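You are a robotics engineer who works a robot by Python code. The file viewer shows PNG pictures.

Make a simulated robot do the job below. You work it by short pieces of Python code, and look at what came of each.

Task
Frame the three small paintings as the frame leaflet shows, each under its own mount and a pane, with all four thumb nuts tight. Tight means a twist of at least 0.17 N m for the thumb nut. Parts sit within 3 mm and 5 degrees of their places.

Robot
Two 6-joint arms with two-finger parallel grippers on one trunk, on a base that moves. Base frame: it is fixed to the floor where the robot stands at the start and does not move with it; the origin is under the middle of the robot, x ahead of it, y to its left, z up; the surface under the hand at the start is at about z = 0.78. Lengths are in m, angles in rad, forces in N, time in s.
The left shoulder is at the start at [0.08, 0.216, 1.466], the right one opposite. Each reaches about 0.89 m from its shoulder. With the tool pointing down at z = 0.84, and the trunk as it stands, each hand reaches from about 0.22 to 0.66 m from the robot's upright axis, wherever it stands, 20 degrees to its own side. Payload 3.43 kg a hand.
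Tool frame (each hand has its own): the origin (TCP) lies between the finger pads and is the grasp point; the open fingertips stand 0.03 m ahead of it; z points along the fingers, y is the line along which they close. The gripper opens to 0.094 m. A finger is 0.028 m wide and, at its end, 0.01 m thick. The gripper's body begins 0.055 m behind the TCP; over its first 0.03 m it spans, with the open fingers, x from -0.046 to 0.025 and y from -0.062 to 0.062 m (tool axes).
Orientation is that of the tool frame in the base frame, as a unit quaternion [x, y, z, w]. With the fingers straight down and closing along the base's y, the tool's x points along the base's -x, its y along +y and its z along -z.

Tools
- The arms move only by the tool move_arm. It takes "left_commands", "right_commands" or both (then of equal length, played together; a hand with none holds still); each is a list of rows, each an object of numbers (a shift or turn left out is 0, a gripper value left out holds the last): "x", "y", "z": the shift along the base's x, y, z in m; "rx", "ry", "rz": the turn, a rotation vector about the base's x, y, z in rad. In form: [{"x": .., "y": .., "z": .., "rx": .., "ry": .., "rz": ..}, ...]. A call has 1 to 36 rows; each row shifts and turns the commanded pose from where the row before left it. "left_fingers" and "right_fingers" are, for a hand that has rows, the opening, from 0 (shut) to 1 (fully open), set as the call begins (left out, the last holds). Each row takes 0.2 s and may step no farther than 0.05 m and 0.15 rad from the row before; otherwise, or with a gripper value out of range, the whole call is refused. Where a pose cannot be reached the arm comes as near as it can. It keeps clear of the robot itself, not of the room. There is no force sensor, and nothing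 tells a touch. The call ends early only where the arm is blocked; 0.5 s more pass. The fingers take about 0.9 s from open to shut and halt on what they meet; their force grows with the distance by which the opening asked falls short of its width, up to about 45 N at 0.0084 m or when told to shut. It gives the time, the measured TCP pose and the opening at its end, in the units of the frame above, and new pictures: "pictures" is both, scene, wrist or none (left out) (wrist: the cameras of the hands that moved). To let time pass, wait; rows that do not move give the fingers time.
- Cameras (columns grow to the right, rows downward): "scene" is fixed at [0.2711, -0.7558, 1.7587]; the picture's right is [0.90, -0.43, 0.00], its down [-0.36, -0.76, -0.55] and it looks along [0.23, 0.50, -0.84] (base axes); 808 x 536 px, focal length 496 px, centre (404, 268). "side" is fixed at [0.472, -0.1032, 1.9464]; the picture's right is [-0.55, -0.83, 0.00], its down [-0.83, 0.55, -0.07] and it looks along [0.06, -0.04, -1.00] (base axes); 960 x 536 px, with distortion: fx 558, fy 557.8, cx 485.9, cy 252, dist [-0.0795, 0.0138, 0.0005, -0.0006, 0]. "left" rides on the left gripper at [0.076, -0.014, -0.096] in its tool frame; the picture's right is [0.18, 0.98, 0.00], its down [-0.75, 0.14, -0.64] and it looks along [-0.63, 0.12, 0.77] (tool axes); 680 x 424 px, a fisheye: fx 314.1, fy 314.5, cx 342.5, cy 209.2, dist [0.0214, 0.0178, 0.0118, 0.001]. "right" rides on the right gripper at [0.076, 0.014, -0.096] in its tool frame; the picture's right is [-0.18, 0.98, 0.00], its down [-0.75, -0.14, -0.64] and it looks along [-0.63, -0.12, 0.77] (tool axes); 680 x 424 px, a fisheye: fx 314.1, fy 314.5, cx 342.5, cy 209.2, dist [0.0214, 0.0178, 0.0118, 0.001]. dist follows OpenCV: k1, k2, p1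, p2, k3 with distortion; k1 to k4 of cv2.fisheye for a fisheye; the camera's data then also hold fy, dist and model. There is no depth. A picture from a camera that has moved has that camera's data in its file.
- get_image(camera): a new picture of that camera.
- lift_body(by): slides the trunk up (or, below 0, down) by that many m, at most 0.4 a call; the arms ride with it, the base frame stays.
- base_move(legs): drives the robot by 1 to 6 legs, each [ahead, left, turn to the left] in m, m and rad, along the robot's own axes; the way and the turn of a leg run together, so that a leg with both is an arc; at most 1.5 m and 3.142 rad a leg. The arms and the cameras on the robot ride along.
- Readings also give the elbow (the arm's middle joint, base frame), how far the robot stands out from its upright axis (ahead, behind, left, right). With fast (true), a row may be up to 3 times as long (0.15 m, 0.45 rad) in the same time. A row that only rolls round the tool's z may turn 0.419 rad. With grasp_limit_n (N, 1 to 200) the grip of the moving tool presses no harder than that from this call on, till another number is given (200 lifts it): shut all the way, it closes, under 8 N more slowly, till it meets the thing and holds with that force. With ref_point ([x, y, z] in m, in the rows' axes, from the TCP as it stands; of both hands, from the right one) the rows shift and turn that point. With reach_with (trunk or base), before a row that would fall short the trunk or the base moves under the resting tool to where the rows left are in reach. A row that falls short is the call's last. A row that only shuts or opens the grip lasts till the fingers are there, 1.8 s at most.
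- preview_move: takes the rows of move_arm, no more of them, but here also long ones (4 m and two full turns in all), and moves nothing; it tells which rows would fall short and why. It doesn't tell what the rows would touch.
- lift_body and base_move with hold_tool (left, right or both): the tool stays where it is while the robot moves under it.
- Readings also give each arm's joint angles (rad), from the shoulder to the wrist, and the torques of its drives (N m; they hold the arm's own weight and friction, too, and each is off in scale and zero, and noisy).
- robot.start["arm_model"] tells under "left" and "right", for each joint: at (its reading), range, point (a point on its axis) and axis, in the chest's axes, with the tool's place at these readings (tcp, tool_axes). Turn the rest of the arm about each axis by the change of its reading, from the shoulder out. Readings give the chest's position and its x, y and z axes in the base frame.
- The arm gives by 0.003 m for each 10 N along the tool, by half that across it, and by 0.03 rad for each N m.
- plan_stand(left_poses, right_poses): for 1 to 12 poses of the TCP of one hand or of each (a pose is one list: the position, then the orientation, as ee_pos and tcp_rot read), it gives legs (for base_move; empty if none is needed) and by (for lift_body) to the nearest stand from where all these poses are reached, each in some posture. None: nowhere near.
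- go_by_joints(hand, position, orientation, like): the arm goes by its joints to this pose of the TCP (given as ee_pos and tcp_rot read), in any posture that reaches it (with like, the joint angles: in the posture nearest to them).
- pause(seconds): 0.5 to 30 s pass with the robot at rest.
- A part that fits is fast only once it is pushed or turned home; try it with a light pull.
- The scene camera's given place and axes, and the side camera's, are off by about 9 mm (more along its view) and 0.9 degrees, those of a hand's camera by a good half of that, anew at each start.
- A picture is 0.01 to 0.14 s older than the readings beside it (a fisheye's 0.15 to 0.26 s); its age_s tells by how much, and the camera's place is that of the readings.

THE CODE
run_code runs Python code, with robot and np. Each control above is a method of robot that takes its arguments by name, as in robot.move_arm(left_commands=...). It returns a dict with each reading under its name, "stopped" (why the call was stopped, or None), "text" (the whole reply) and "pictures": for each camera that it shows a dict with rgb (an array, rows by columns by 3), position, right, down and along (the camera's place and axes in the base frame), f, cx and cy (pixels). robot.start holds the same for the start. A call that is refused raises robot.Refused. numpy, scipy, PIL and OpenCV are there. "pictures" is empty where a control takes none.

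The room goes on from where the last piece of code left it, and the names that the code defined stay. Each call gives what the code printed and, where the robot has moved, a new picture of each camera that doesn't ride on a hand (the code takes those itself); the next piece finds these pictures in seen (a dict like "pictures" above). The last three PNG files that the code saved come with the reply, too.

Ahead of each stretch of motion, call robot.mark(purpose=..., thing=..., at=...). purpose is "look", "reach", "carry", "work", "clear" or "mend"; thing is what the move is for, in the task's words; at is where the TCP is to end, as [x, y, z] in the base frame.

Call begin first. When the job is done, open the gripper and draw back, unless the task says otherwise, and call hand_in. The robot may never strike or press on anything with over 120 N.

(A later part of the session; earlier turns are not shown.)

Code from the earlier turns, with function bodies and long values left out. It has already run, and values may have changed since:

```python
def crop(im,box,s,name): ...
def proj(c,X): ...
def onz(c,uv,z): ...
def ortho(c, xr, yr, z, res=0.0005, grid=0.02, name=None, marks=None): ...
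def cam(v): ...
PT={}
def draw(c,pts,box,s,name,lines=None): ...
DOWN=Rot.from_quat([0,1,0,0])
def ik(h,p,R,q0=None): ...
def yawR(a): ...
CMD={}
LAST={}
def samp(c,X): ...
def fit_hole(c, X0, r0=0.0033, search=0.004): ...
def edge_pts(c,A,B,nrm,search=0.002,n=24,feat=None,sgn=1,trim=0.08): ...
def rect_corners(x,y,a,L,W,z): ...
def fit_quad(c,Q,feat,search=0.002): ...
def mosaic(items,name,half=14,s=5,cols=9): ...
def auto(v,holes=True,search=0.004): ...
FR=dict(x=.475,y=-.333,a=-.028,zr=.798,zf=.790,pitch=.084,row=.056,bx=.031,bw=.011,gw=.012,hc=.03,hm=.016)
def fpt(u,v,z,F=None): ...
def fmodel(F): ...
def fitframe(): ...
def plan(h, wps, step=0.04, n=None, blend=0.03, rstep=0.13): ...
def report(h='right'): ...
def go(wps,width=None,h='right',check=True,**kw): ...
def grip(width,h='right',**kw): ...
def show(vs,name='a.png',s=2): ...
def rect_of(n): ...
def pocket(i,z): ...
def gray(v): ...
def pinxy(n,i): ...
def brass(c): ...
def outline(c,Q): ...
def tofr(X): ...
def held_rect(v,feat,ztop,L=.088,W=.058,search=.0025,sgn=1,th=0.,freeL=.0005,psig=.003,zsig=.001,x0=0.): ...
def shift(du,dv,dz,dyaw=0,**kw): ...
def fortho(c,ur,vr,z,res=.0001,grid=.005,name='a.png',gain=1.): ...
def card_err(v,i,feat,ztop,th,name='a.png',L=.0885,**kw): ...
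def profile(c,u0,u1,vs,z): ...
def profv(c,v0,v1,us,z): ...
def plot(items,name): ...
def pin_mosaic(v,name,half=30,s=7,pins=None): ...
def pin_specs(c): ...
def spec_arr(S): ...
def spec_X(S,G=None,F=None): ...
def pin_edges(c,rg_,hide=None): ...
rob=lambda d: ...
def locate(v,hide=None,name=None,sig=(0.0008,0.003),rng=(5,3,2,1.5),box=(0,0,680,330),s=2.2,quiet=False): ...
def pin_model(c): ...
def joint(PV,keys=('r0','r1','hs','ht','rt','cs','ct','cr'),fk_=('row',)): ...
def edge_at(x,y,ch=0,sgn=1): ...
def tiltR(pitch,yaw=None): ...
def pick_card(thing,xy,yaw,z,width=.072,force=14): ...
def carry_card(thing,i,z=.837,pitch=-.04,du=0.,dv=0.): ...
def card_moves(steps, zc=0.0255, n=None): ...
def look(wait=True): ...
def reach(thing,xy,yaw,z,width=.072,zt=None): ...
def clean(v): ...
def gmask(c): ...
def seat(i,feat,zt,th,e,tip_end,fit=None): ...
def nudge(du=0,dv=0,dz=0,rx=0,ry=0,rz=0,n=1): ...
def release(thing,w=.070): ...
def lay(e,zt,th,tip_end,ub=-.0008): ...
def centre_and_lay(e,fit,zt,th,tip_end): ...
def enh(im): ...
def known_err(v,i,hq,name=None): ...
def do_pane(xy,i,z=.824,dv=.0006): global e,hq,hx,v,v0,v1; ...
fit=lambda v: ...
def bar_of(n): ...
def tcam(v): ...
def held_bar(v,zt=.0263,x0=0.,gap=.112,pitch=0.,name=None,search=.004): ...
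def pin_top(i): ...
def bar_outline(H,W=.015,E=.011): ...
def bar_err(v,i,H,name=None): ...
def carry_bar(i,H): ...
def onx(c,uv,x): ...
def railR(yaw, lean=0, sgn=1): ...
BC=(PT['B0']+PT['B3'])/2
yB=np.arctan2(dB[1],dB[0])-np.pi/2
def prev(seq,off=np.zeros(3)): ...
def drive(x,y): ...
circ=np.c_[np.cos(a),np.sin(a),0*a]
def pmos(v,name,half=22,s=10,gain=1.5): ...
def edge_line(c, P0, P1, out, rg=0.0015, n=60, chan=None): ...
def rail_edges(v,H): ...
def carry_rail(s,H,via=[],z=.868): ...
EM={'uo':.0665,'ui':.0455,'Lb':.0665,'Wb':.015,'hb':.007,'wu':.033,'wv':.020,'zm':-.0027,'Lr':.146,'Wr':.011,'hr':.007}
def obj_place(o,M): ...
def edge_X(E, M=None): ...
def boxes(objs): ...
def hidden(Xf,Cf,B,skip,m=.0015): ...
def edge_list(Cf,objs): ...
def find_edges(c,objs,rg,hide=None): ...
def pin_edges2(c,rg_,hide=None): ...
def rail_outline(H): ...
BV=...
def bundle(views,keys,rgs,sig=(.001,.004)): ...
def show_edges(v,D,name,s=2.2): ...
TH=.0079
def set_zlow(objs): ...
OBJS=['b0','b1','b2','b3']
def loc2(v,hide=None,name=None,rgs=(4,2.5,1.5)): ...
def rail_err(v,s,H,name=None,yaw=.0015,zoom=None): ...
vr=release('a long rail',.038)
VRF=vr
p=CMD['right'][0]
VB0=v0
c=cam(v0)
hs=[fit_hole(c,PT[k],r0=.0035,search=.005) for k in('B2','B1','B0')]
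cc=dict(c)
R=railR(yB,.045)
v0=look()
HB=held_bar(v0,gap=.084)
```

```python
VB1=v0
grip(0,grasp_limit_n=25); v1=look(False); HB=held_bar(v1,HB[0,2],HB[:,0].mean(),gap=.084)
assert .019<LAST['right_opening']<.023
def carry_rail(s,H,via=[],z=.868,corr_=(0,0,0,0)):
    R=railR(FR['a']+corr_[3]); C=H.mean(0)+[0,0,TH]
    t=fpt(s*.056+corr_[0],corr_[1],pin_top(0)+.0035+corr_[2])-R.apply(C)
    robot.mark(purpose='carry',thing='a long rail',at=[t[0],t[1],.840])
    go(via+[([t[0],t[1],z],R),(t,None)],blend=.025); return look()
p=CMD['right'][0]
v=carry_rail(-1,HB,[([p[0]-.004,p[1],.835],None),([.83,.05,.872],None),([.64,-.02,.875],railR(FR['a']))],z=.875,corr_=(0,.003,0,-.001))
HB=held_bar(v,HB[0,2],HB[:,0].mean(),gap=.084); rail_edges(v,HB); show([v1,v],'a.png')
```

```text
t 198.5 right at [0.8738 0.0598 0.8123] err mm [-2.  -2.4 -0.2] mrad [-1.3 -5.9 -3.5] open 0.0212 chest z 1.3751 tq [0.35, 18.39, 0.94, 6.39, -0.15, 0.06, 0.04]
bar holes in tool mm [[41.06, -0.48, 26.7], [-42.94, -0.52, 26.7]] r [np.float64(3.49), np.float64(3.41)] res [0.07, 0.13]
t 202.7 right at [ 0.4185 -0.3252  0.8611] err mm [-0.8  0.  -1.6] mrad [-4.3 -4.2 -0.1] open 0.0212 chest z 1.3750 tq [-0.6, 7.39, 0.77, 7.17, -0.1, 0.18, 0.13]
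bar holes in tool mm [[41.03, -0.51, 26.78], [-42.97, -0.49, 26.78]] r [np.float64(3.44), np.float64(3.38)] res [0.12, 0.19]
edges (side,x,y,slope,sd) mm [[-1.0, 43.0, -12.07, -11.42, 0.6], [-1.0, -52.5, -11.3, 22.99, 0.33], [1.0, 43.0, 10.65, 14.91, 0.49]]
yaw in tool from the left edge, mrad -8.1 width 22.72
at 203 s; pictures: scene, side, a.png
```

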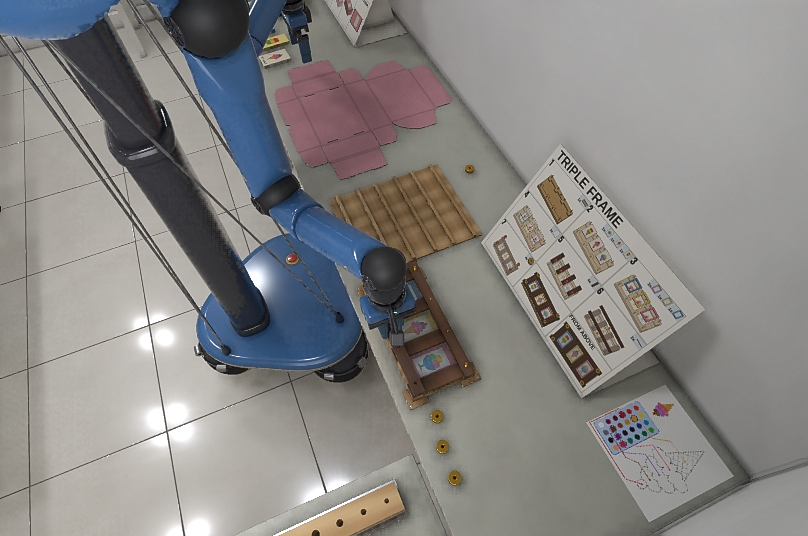

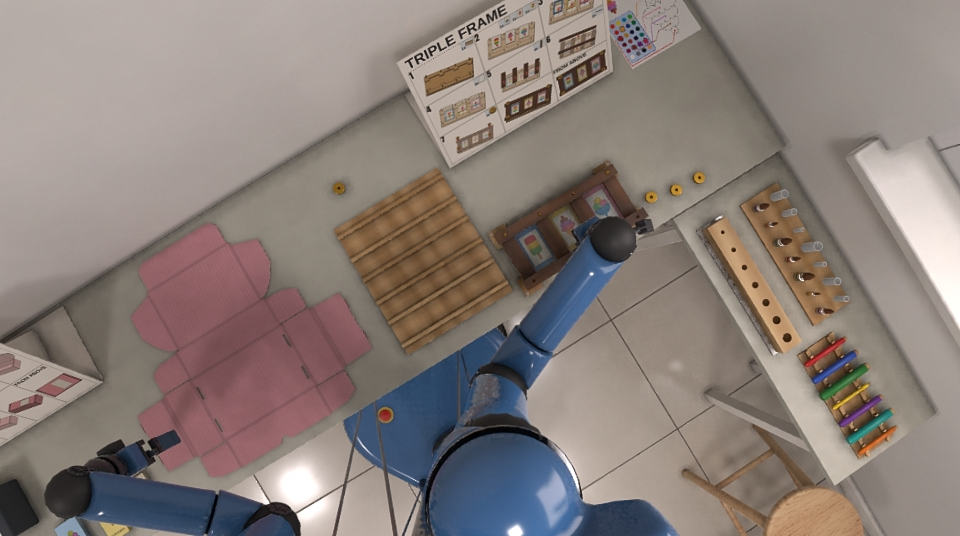

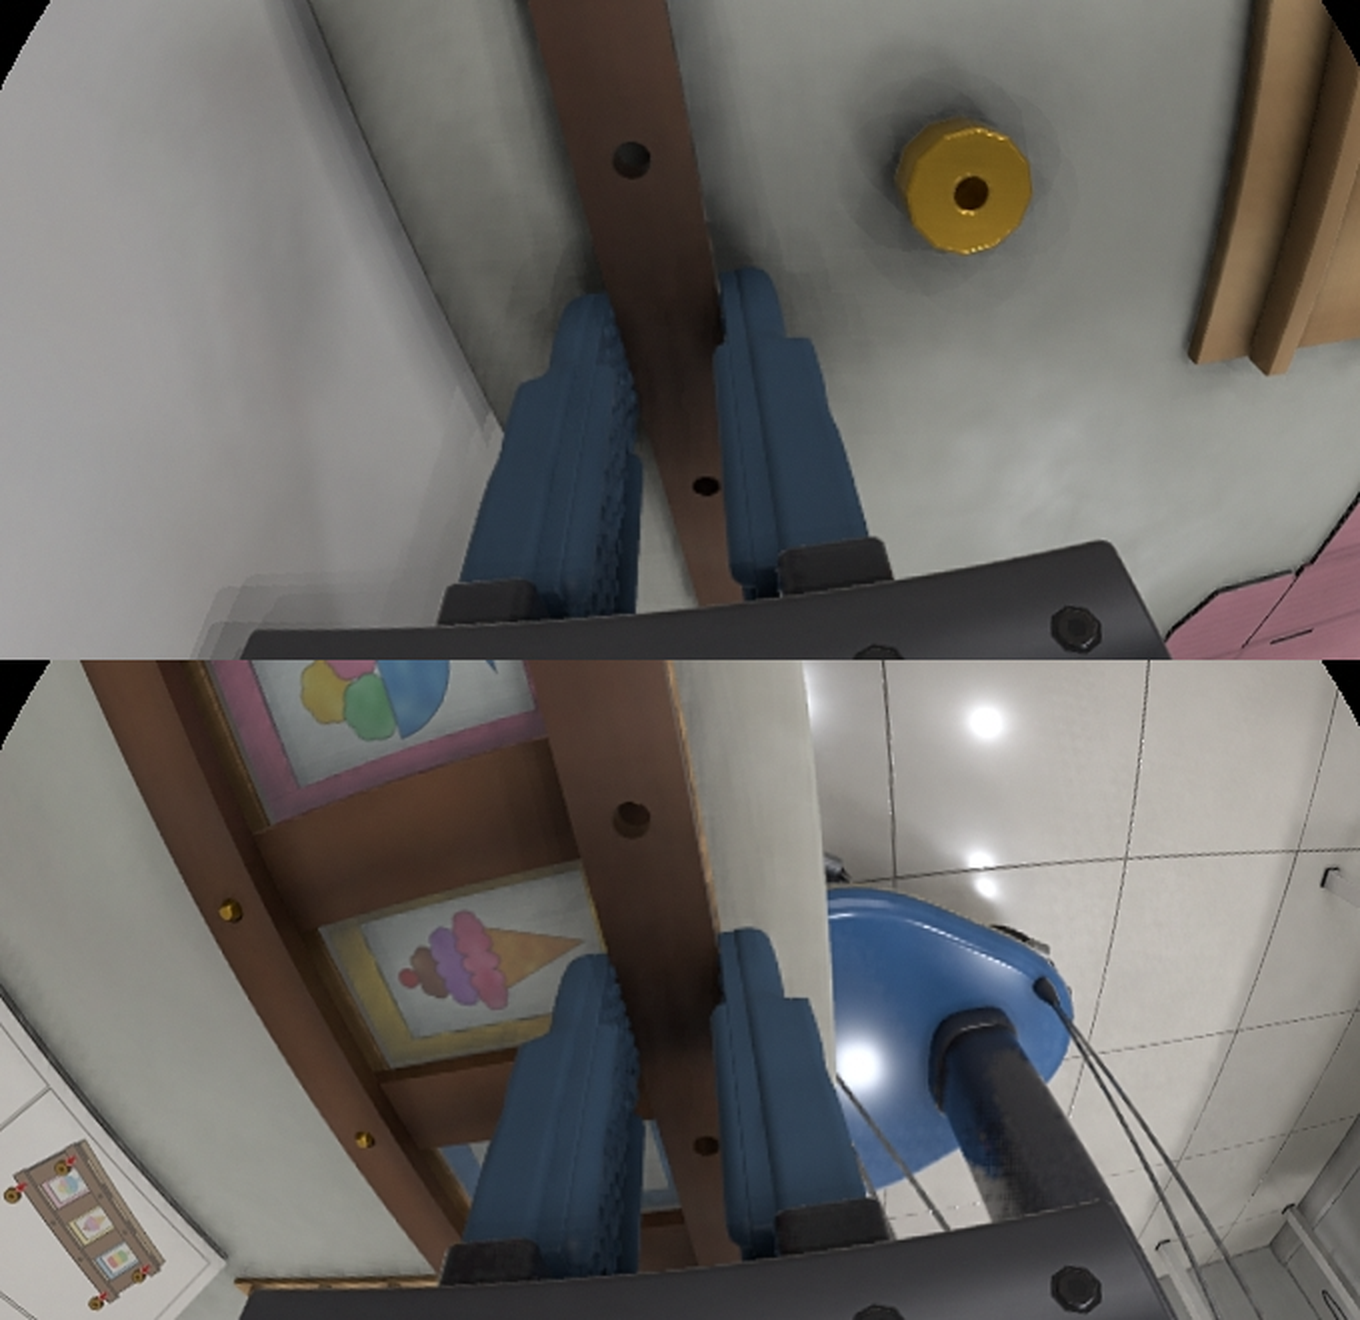

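```python
def boxes(objs):
    B={}
    for o in objs:
        u,v,a=obj_place(o,EM)
        B[o]=(np.array([u-EM['Lb'],v-EM['Wb'],FR['zr']]),np.array([u+EM['Lb'],v+EM['Wb'],FR['zr']+TH])) if o[0]=='b' else (np.array([u-EM['Wr'],v-EM['Lr'],FR['zr']+TH]),np.array([u+EM['Wr'],v+EM['Lr'],FR['zr']+2*TH]))
    for s in(-1,1):
        for i in range(4): B['p%d%d'%(s,i)]=(np.array([s*.056-.003,(1.5-i)*.084-.003,FR['zr']]),np.array([s*.056+.003,(1.5-i)*.084+.003,pin_top(i)]))
    return B
rail_edges(v1,HB); rail_edges(VB1,HB)
BV[VRF]=(list(OBJS),None); BV[v]=(list(OBJS),rail_outline(HB))
D=bundle([VRF],['rfu','rfa','Wr'],(4,2.5,1.5)); show_edges(VRF,D,'b.png')
e=rail_err(v,-1,HB,'a.png',yaw=.0005,zoom='c.png'); print(e)
```

```text
edges (side,x,y,slope,sd) mm [[-1.0, 43.0, -11.45, 2.46, 0.32], [-1.0, -52.5, -11.35, 8.51, 0.34], [1.0, 43.0, 11.0, 15.97, 0.2]]
yaw in tool from the left edge, mrad -1.0 width 22.45
edges (side,x,y,slope,sd) mm [[-1.0, 43.0, -11.55, 6.28, 0.34], [-1.0, -52.5, -11.4, -0.94, 0.12], [1.0, 43.0, 11.0, 16.23, 0.2]]
yaw in tool from the left edge, mrad -1.6 width 22.55
r107 n 362 mad 0.19 tool-cmd [-0.14 -2.86 -0.44] [-0.5  4.7 -1.1] sd [0.2  0.11 0.27 1.45 2.53 1.2 ]
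{'rfu': -0.26, 'rfa': -2.45, 'Wr': 10.74}
r111 n 221 mad 0.10 tool-cmd [-0.14 -2.12 -1.16] [-3.8 -2.9  0.2] sd [0.47 0.21 0.37 1.83 3.4  1.76]
holes off the pins mm (u,v,bottom z), left to right [[0.22, 0.77, 826.36], [0.11, 0.77, 826.68], [-0.0, 0.77, 826.99], [-0.11, 0.78, 827.3]]
[ 0.0001  0.0008  0.8268 -0.0013 -0.0037]
at 203 s; pictures: b.png, a.png, c.png
```

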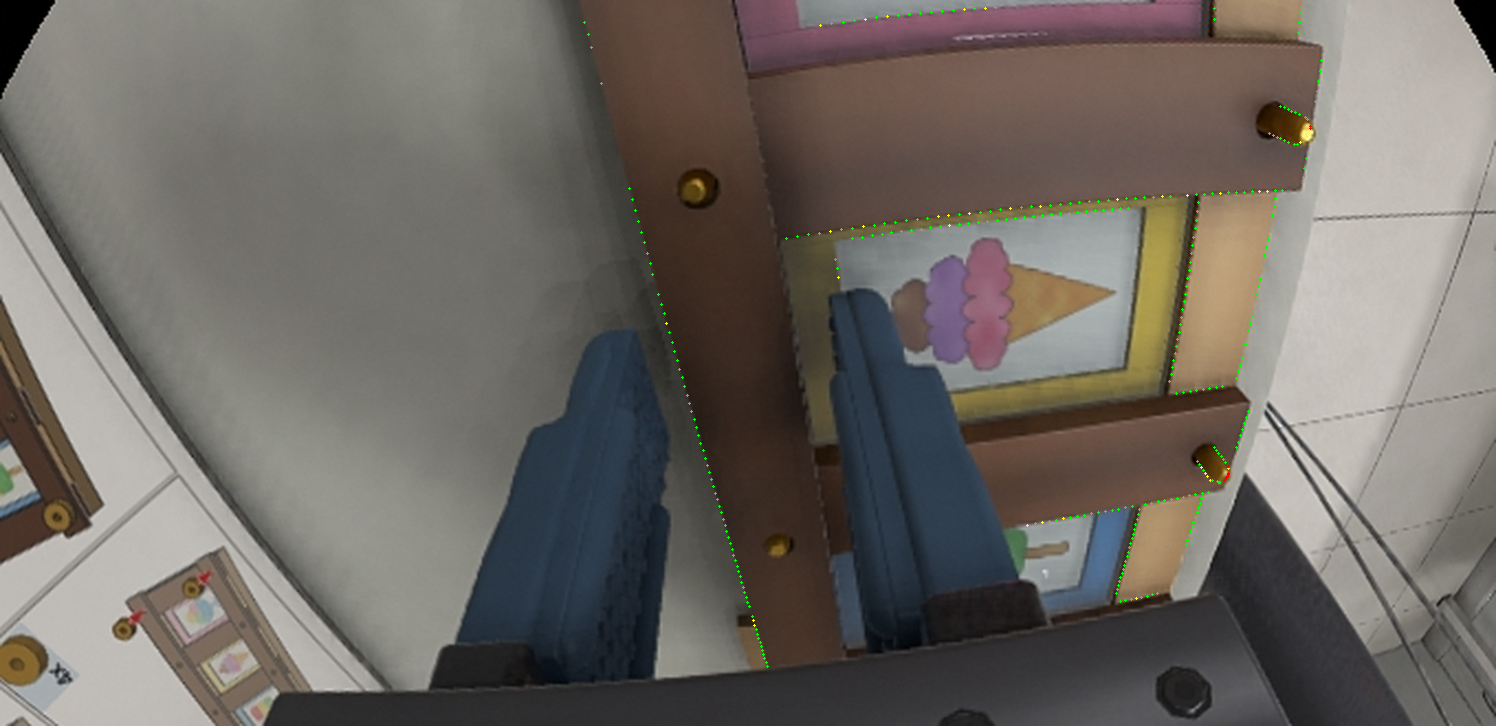

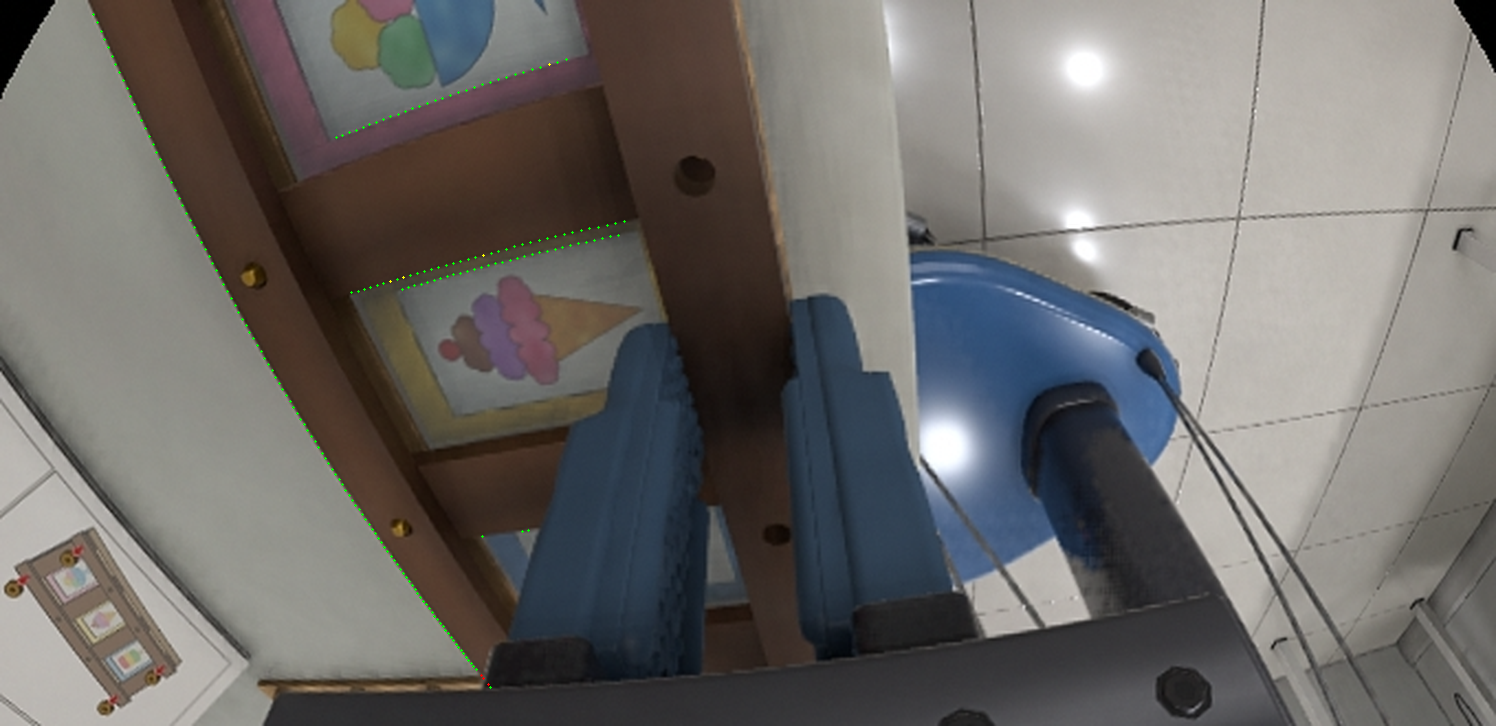

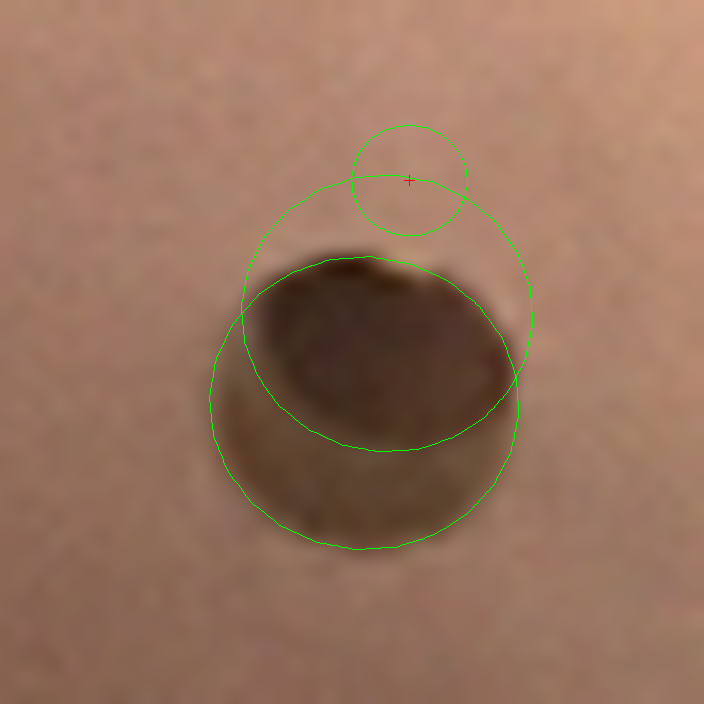

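```python
def rail_err(v,s,H,name=None,yaw=.0,zoom=None,roll=0.):
    c=loc2(v,rail_outline(H),name); tp,tR=c['tool']; dn=np.array([0,roll*TH,TH]); C=np.array([H[:,0].mean(),H[0,1]-.042*yaw,H[0,2]])+dn
    Q=tofr(tp+tR.apply(C+np.outer([-.126,-.042,.042,.126],[1,yaw,0]))); E=Q-np.array([[s*.056,(1.5-i)*.084,0] for i in range(4)])
    print('holes off the pins mm (u,v,bottom z), left to right',np.round(E*1e3,2).tolist())
    if zoom:
        t=dict(tcam(v)); t['rgb']=np.clip(t['rgb']*2.5,0,255).astype(np.uint8); tip=tR.inv().apply(fpt(s*.056,-.042,FR['zr']+.018)-tp); u0=proj(t,H[0]).astype(int)
        draw(t,[tip],(u0[0]-22,u0[1]-24,u0[0]+22,u0[1]+20),16,zoom,[H[0]+.0035*circ,H[0]+dn+.0035*circ,tip+.0015*circ])
    return np.array([E[:,0].mean(),E[:,1].mean(),E[:,2].mean(),-(E[0,0]-E[3,0])/.252,(E[0,2]-E[3,2])/.252])
card_moves([(.0002,-.0003,0,-.02,0),(.0003,-.0006,-.0003,-.037,.001)],zc=.0345)
v=look(); e=rail_err(v,-1,HB,'a.png',yaw=.0,roll=.042,zoom='c.png'); print(e); report()
```

```text
t 203.9 right at [ 0.4186 -0.3265  0.861 ] err mm [ 0.3 -0.7 -1.3] mrad [-2.2  0.2 -2.6] open 0.0212 chest z 1.3750 tq [-0.57, 7.55, 0.88, 7.13, -0.11, 0.15, 0.09]
r112 n 212 mad 0.10 tool-cmd [ 0.7  -2.83 -1.53] [-3.6  0.  -1.2] sd [0.51 0.23 0.39 1.94 3.4  1.9 ]
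holes off the pins mm (u,v,bottom z), left to right [[0.92, -0.5, 825.72], [0.82, -0.5, 826.02], [0.72, -0.5, 826.32], [0.63, -0.5, 826.62]]
[ 0.0008 -0.0005  0.8262 -0.0012 -0.0036]
t 204.4 right at [ 0.4187 -0.3263  0.8609] err mm [ 0.4 -0.5 -1.4] mrad [ 0.6  0.2 -2.5] open 0.0212 chest z 1.3750 tq [-0.08, 7.61, 0.75, 7.2, -0.01, 0.11, 0.07]
at 204 s; pictures: scene, side, a.png, c.png
```

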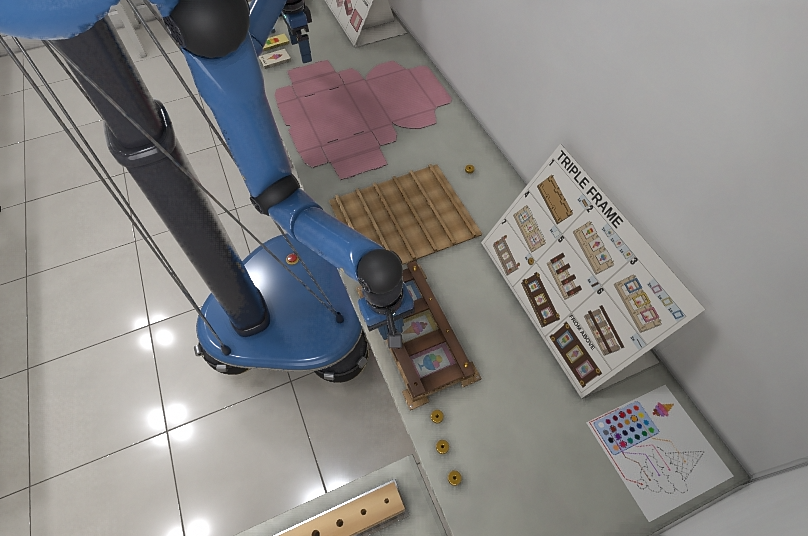

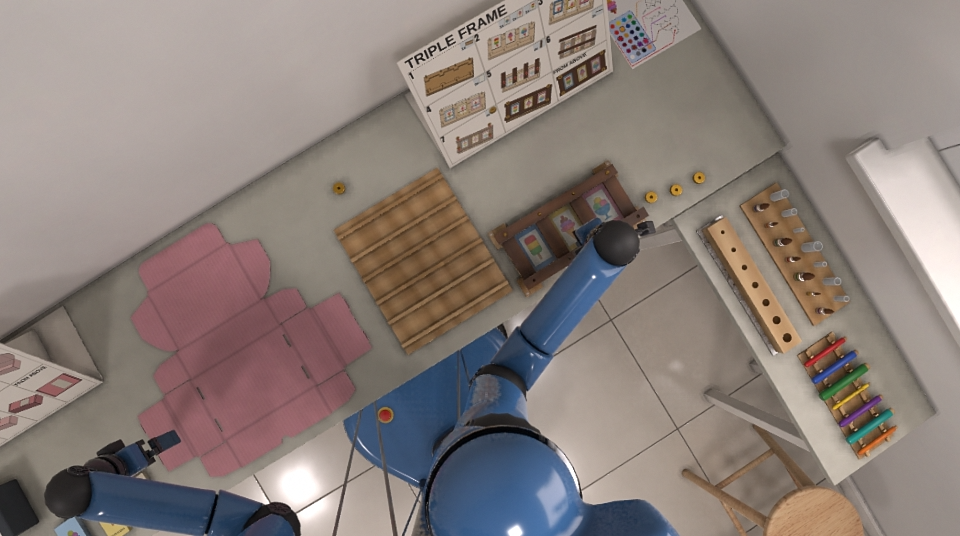

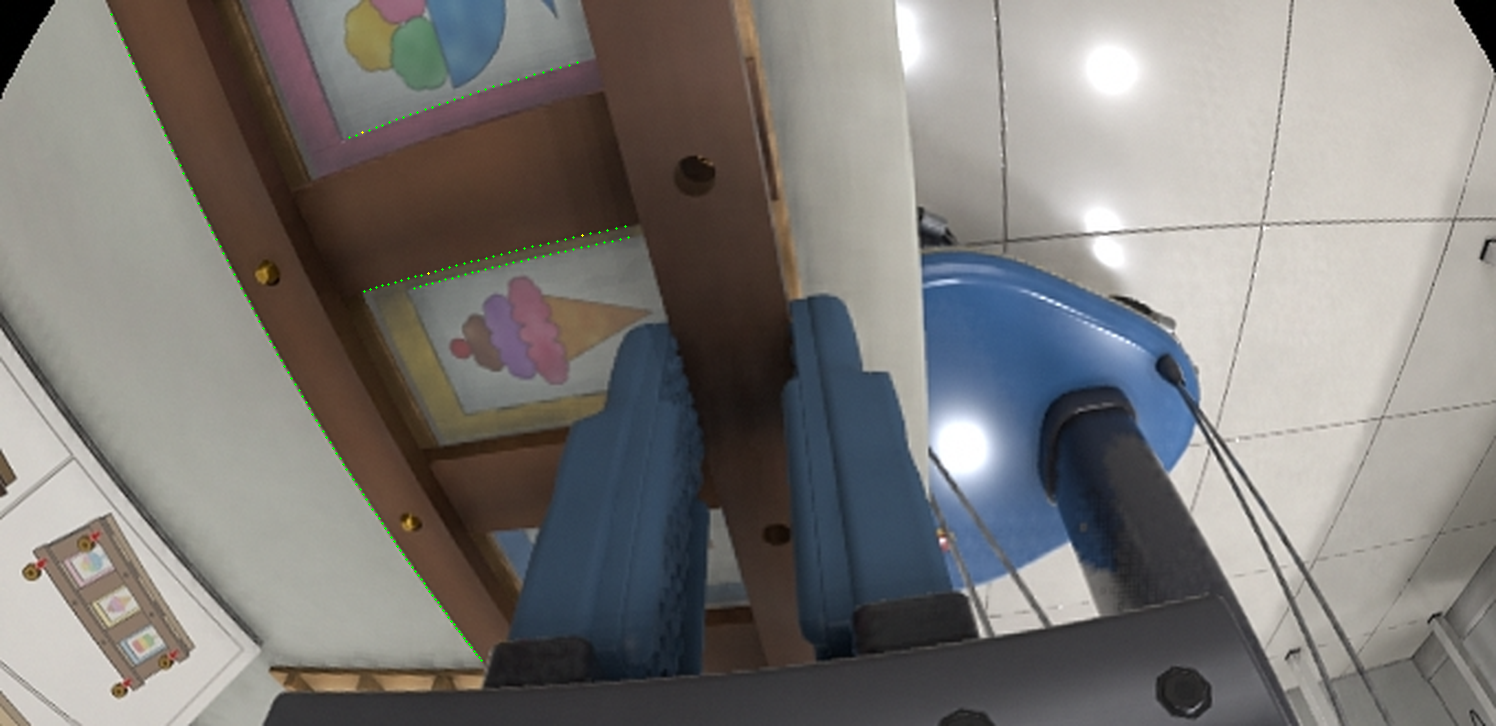

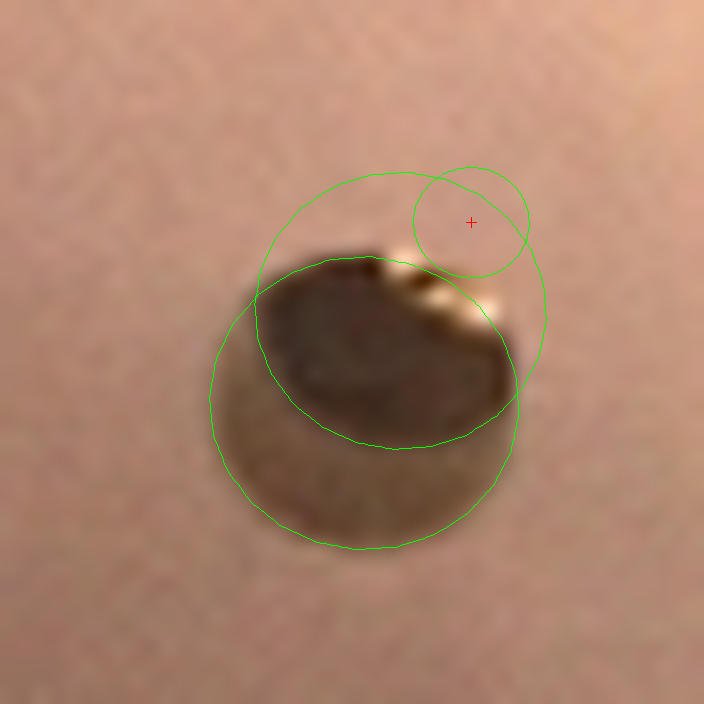

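```python
card_moves([(-.0005,.0004,-.0003,0,0),(-.0005,.0004,-.0023,0,0),(-.0005,.0004,-.005,0,0)],zc=.0345)
v=look(); e=rail_err(v,-1,HB,'a.png',yaw=.0,roll=.042,zoom='c.png'); print(e); report(); held_bar(v,HB[0,2],HB[:,0].mean(),gap=.084)
```

```text
t 205.3 right at [ 0.4173 -0.3273  0.8574] err mm [-0.6 -1.9  0.1] mrad [ 0.6  0.2 -2.5] open 0.0212 chest z 1.3750 tq [-0.17, 7.57, 0.76, 6.88, -0.04, 0.19, 0.06]
r113 n 213 mad 0.11 tool-cmd [ 0.38 -2.94 -0.38] [-2.3  0.2 -0.4] sd [0.5  0.22 0.38 1.86 3.39 1.88]
holes off the pins mm (u,v,bottom z), left to right [[-0.01, -0.18, 822.03], [-0.04, -0.18, 822.22], [-0.07, -0.18, 822.41], [-0.1, -0.18, 822.61]]
[-0.0001 -0.0002  0.8223 -0.0004 -0.0023]
t 205.8 right at [ 0.4172 -0.3273  0.8573] err mm [-0.7 -1.9 -0. ] mrad [ 0.6  0.2 -2.5] open 0.0212 chest z 1.3750 tq [-0.08, 7.71, 0.61, 7.19, -0.02, 0.11, 0.06]
bar holes in tool mm [[41.06, -0.49, 26.75], [-42.94, -0.48, 26.75]] r [np.float64(3.46), np.float64(3.38)] res [0.2, 0.2]
at 206 s; pictures: scene, side, a.png, c.png
```

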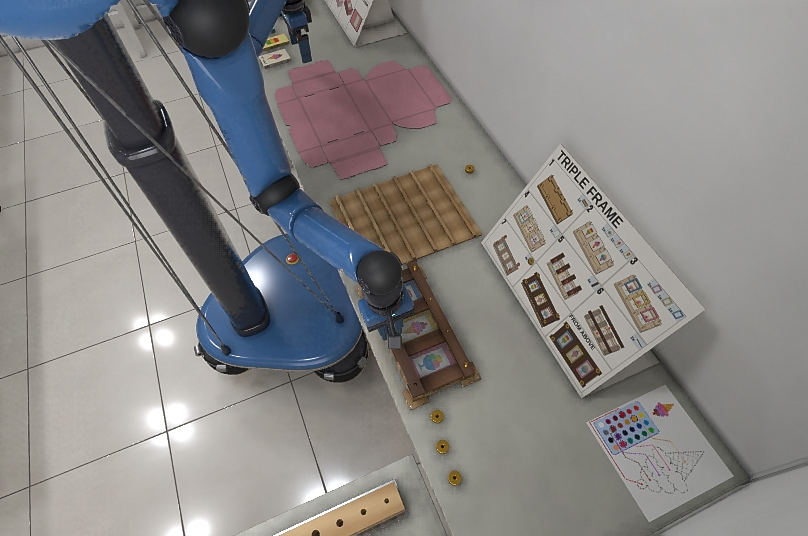

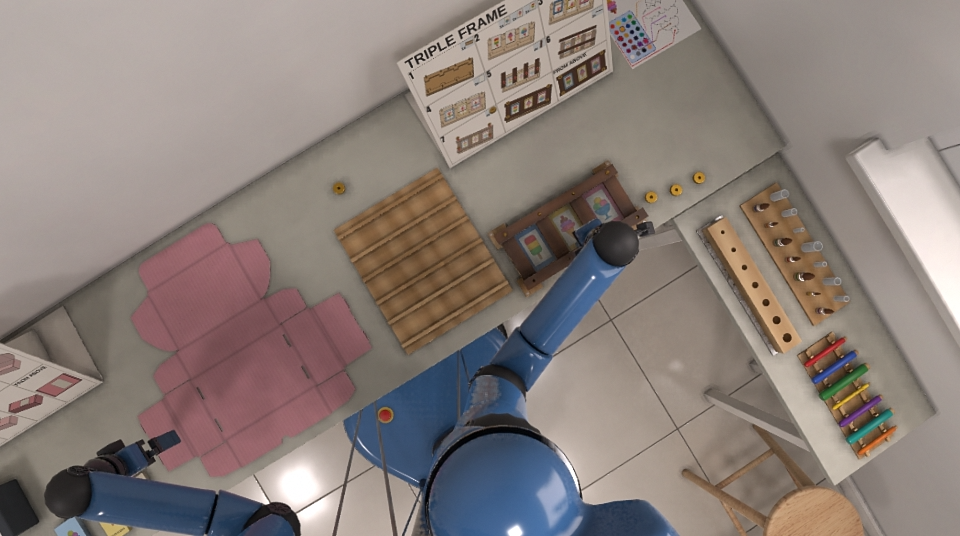

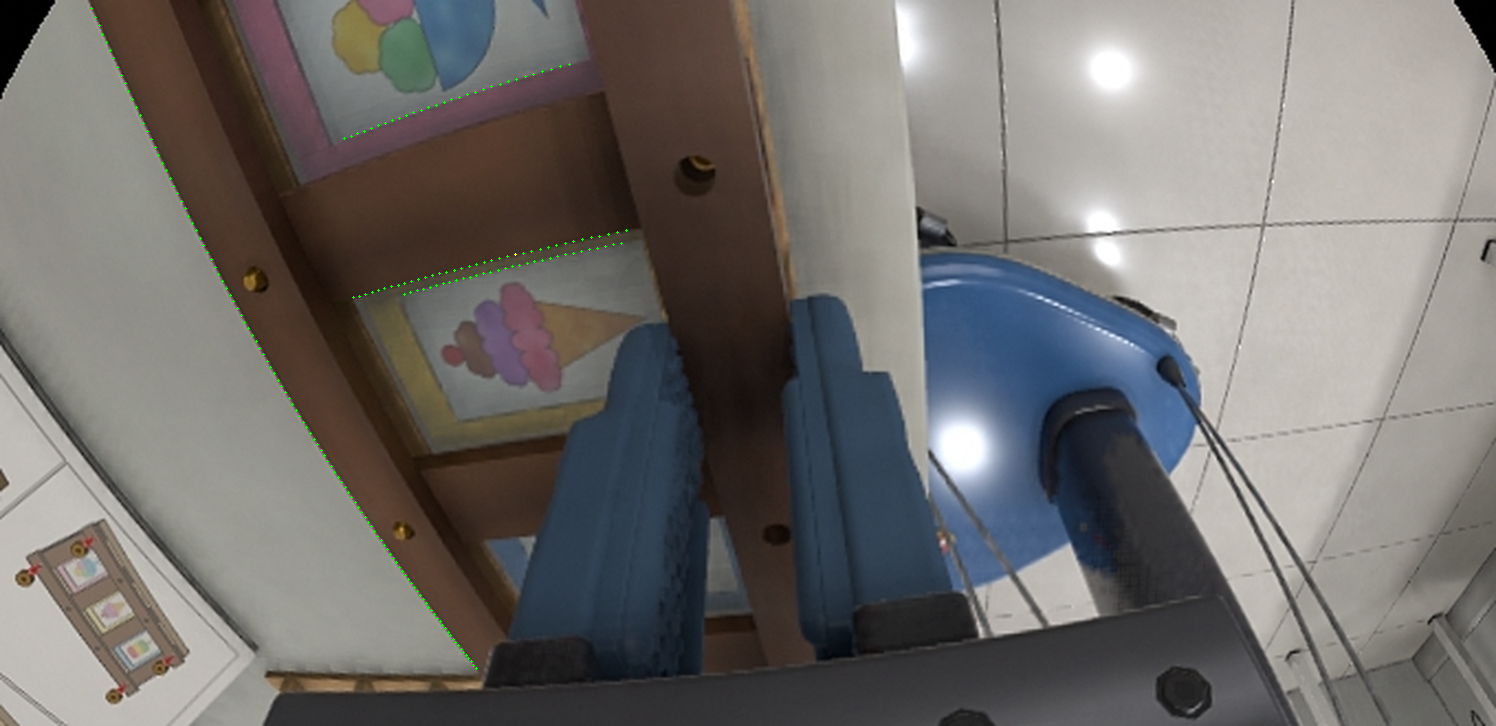

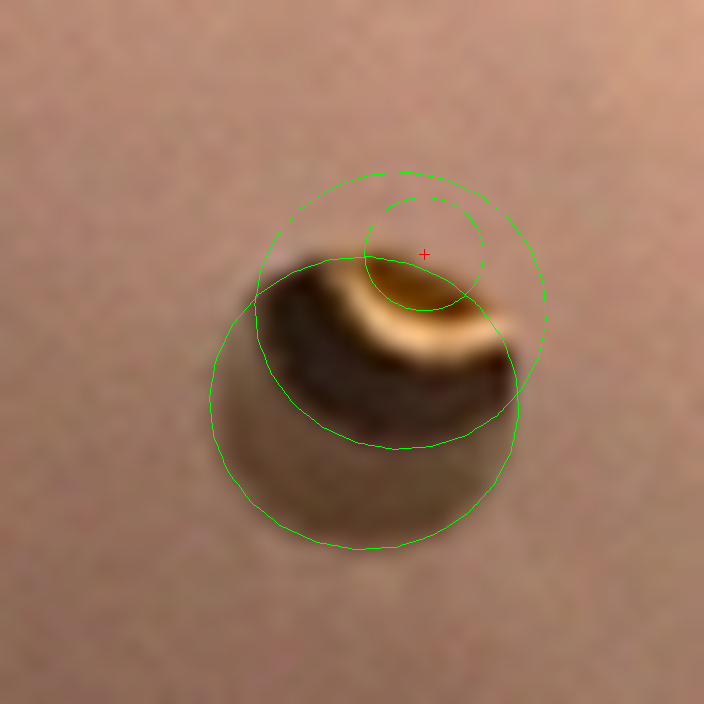

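```python
card_moves([(-.0002,.0001,-.002,0,0),(-.0002,.0001,-.006,0,0),(-.0002,.0001,-.010,0,0)],zc=.0345)
v=look(); e=rail_err(v,-1,HB,'a.png',yaw=.0,roll=.042); print(e); report()
```

```text
t 206.9 right at [ 0.4169 -0.3259  0.8467] err mm [-0.8 -0.6 -0.6] mrad [-2.3 -2.6 -4. ] open 0.0212 chest z 1.3750 tq [-0.67, 7.57, 0.77, 6.79, -0.16, 0.18, 0.09]
r114 n 239 mad 0.10 tool-cmd [ 0.64 -2.45 -1.3 ] [-1.7  3.  -1.4] sd [0.16 0.16 0.34 1.45 2.61 1.42]
holes off the pins mm (u,v,bottom z), left to right [[0.06, 0.43, 811.17], [-0.05, 0.43, 811.32], [-0.17, 0.43, 811.48], [-0.29, 0.43, 811.63]]
[-0.0001  0.0004  0.8114 -0.0014 -0.0018]
t 207.4 right at [ 0.417  -0.3259  0.8463] err mm [-0.7 -0.6 -1. ] mrad [-0.8 -1.2 -2.6] open 0.0212 chest z 1.3750 tq [-0.13, 7.87, 0.85, 7.28, -0.07, 0.12, 0.02]
at 207 s; pictures: scene, side, a.png
```

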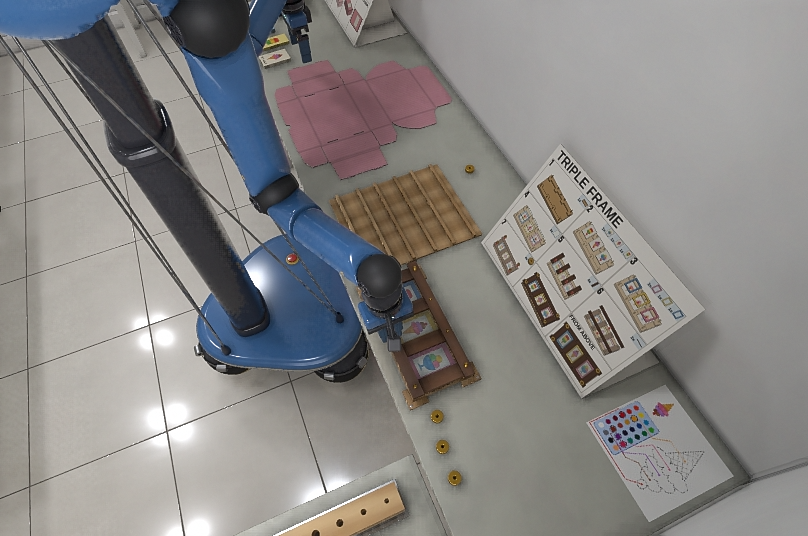

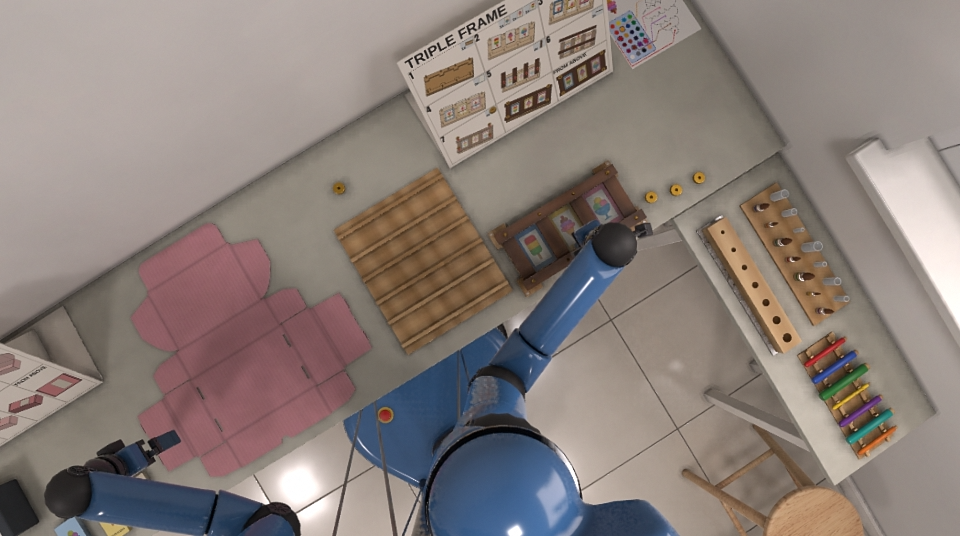

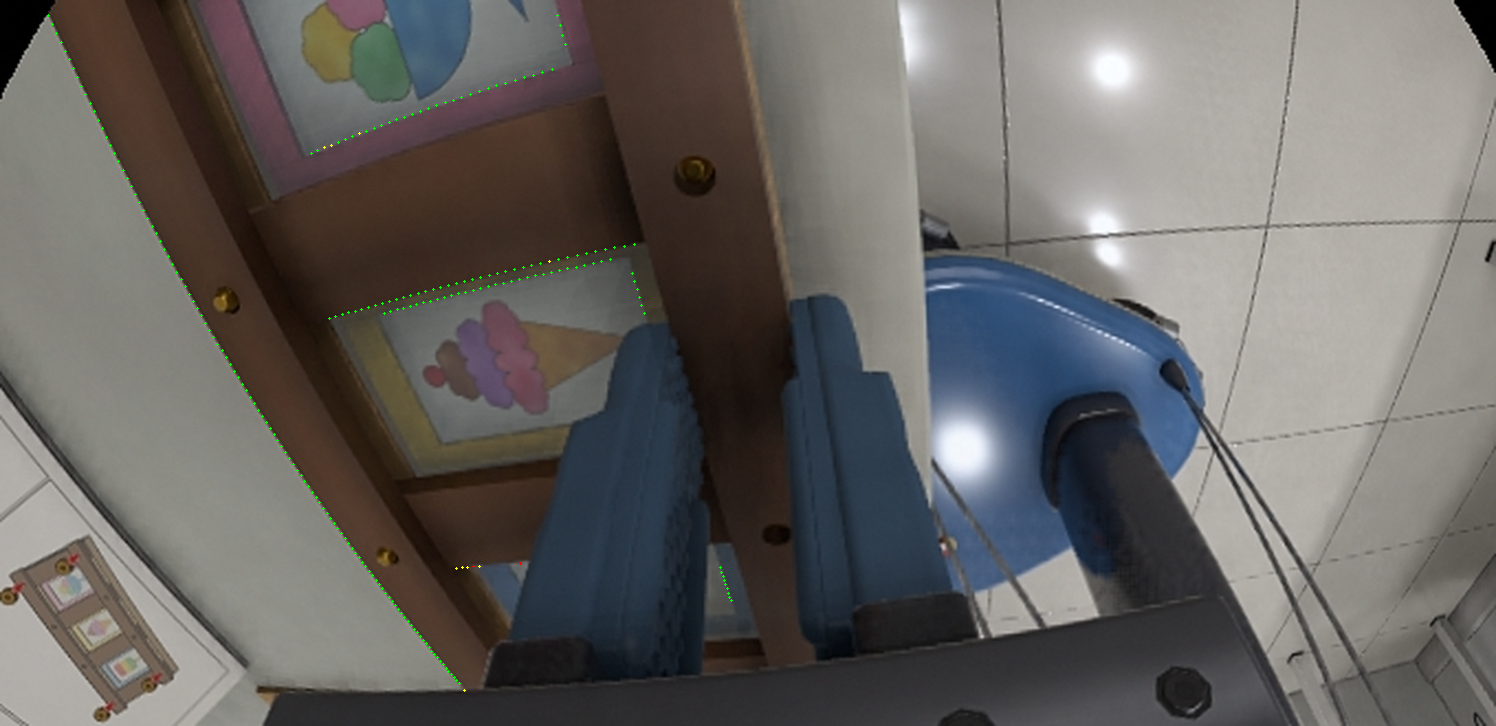

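```python
shift(0,-.0001,FR['zr']+TH-e[2]-.0004,0,n=2)
v=look(); e=rail_err(v,-1,HB,'a.png',yaw=.0,roll=.042); print(e); report()
```

```text
t 208.1 right at [ 0.4175 -0.3275  0.8406] err mm [-0.2 -2.1 -1. ] mrad [-0.8 -1.2 -2.6] open 0.0212 chest z 1.3750 tq [-0.05, 7.98, 0.81, 7.05, -0.01, 0.07, 0.07]
r115 n 219 mad 0.10 tool-cmd [ 0.87 -2.97 -0.58] [-2.1  2.2 -0.6] sd [0.18 0.15 0.33 1.47 2.61 1.41]
holes off the pins mm (u,v,bottom z), left to right [[0.23, -0.19, 806.11], [0.18, -0.19, 806.28], [0.13, -0.19, 806.46], [0.08, -0.19, 806.64]]
[ 0.0002 -0.0002  0.8064 -0.0006 -0.0021]
t 208.6 right at [ 0.4176 -0.3275  0.8407] err mm [-0.1 -2.1 -0.9] mrad [-0.8 -1.2 -2.6] open 0.0212 chest z 1.3750 tq [-0.14, 7.67, 0.82, 7.24, 0.0, 0.12, 0.02]
at 209 s; pictures: scene, side, a.png
```

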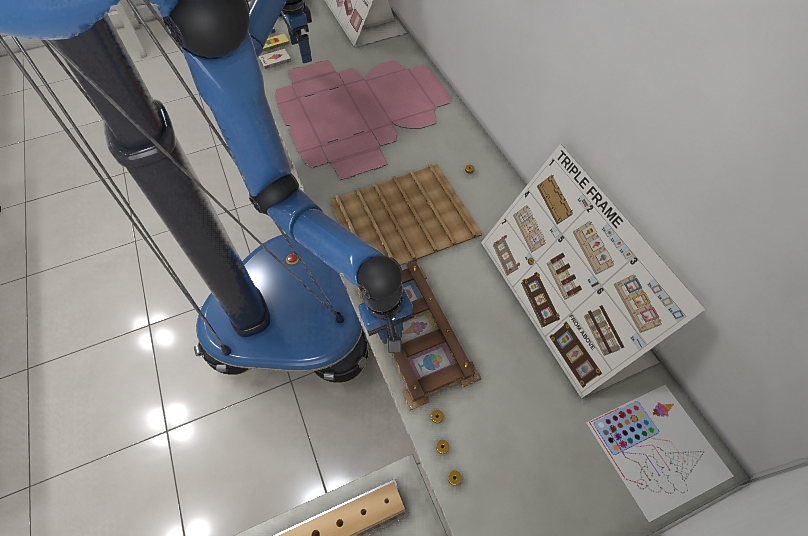

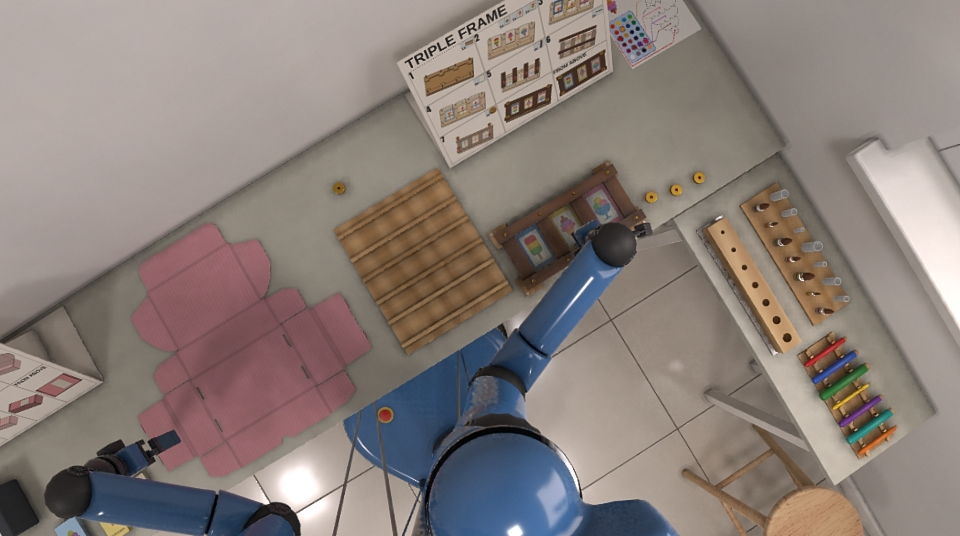

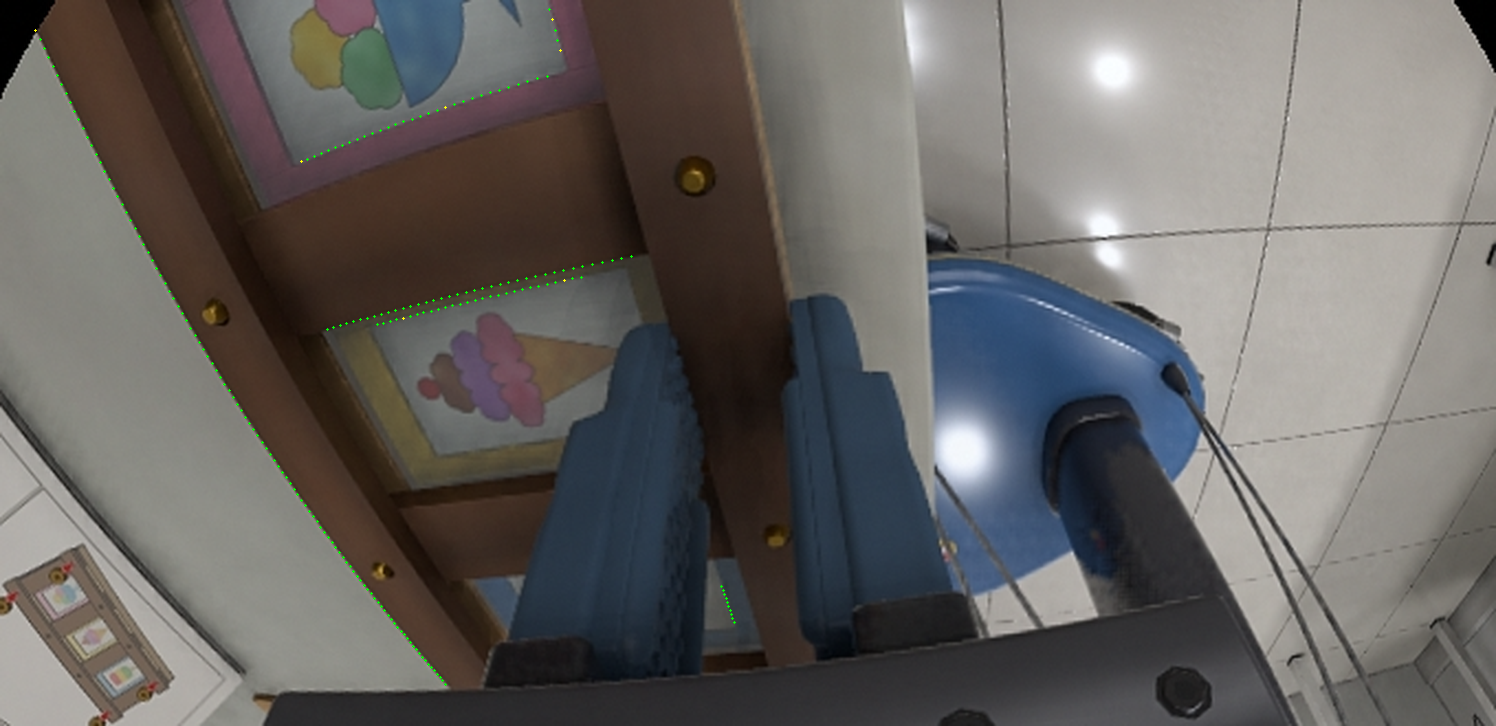

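```python
vr=release('a long rail',.038); OBJS.append('rn'); VRN=vr
BV[VRN]=(list(OBJS),None); D=bundle([VRN],['rnu','rna'],(4,2.5,1.5)); show_edges(VRN,D,'a.png')
CP={'fl':fpt(.056,.126,0)[:2],'nl':fpt(-.056,.126,0)[:2],'fr':fpt(.056,-.126,0)[:2],'nr':fpt(-.056,-.126,0)[:2]}
def q_at(p,R,st=None):
    st=np.array(LAST['chest position']) if st is None else np.array(st); return ik('right',np.array(p)-st,R,[0.5,0.1,0,1.7,0,-1.8,0])[0]
def yaw_for(xy,q7,st=None): return -(q_at([xy[0],xy[1],.845],DOWN,st)[0]+q7)
for k in('fl','fr'):
    y0=yaw_for(CP[k],-2.85); P_=lambda z:[CP[k][0],CP[k][1],z]
    print(k,y0,q_at(P_(.845),DOWN),prev([(CMD['right'][0]+[0,0,.035],CMD['right'][1]),(P_(.885),yawR(y0)),(P_(.859),yawR(y0))]+[(P_(.85),yawR(y0-a)) for a in np.arange(.57,5.71,.57)]))
# the nut's size from the two pictures taken at the far rail
def fit_nut(c,X0,R0=.012):
    C,r,res=fit_hole(c,X0,r0=.0032,search=.004); return C,r,res
for z in(.788,.789,.790,.791):
    print(z,[np.round(fit_nut(cam(w),[.8142,.0355,z])[0][:2],4) for w in(VB0,VB1)],[round(fit_nut(cam(w),[.8142,.0355,z])[1],5) for w in(VB0,VB1)])
ortho(cam(VB1),(.795,.835),(.015,.055),.790,res=.00005,grid=.005,name='b.png')
```

```text
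t 209.4 right at [ 0.4177 -0.3275  0.8405] err mm [ 0.  -2.1 -1.1] mrad [-3.7 -1.2 -2.6] open 0.0382 chest z 1.3750 tq [0.12, 7.63, 0.77, 7.02, -0.05, 0.09, 0.06]
r116 n 303 mad 0.11 tool-cmd [ 0.91 -3.08 -0.5 ] [-2.   4.3 -0.4] sd [0.16 0.14 0.27 1.42 2.22 1.34]
{'rnu': 0.29, 'rna': -0.54}
fl 2.1692013440110847 [ 0.6808 -0.1421  0.      1.9506 -0.0002 -1.8086 -0.6809] every row is in reach
fr 1.7543341490035083 [ 1.0957  0.4084  0.      1.2557 -0.0002 -1.6642 -1.0957] every row is in reach
0.788 [array([0.8145, 0.0374]), array([0.8124, 0.0371])] [np.float64(0.00334), np.float64(0.00341)]
0.789 [array([0.8146, 0.0371]), array([0.8127, 0.0367])] [np.float64(0.00332), np.float64(0.00338)]
0.79 [array([0.8148, 0.0367]), array([0.8131, 0.0362])] [np.float64(0.0033), np.float64(0.00335)]
0.791 [array([0.8149, 0.0364]), array([0.8134, 0.0358])] [np.float64(0.00327), np.float64(0.00332)]
at 209 s; pictures: scene, side, a.png, b.png
```

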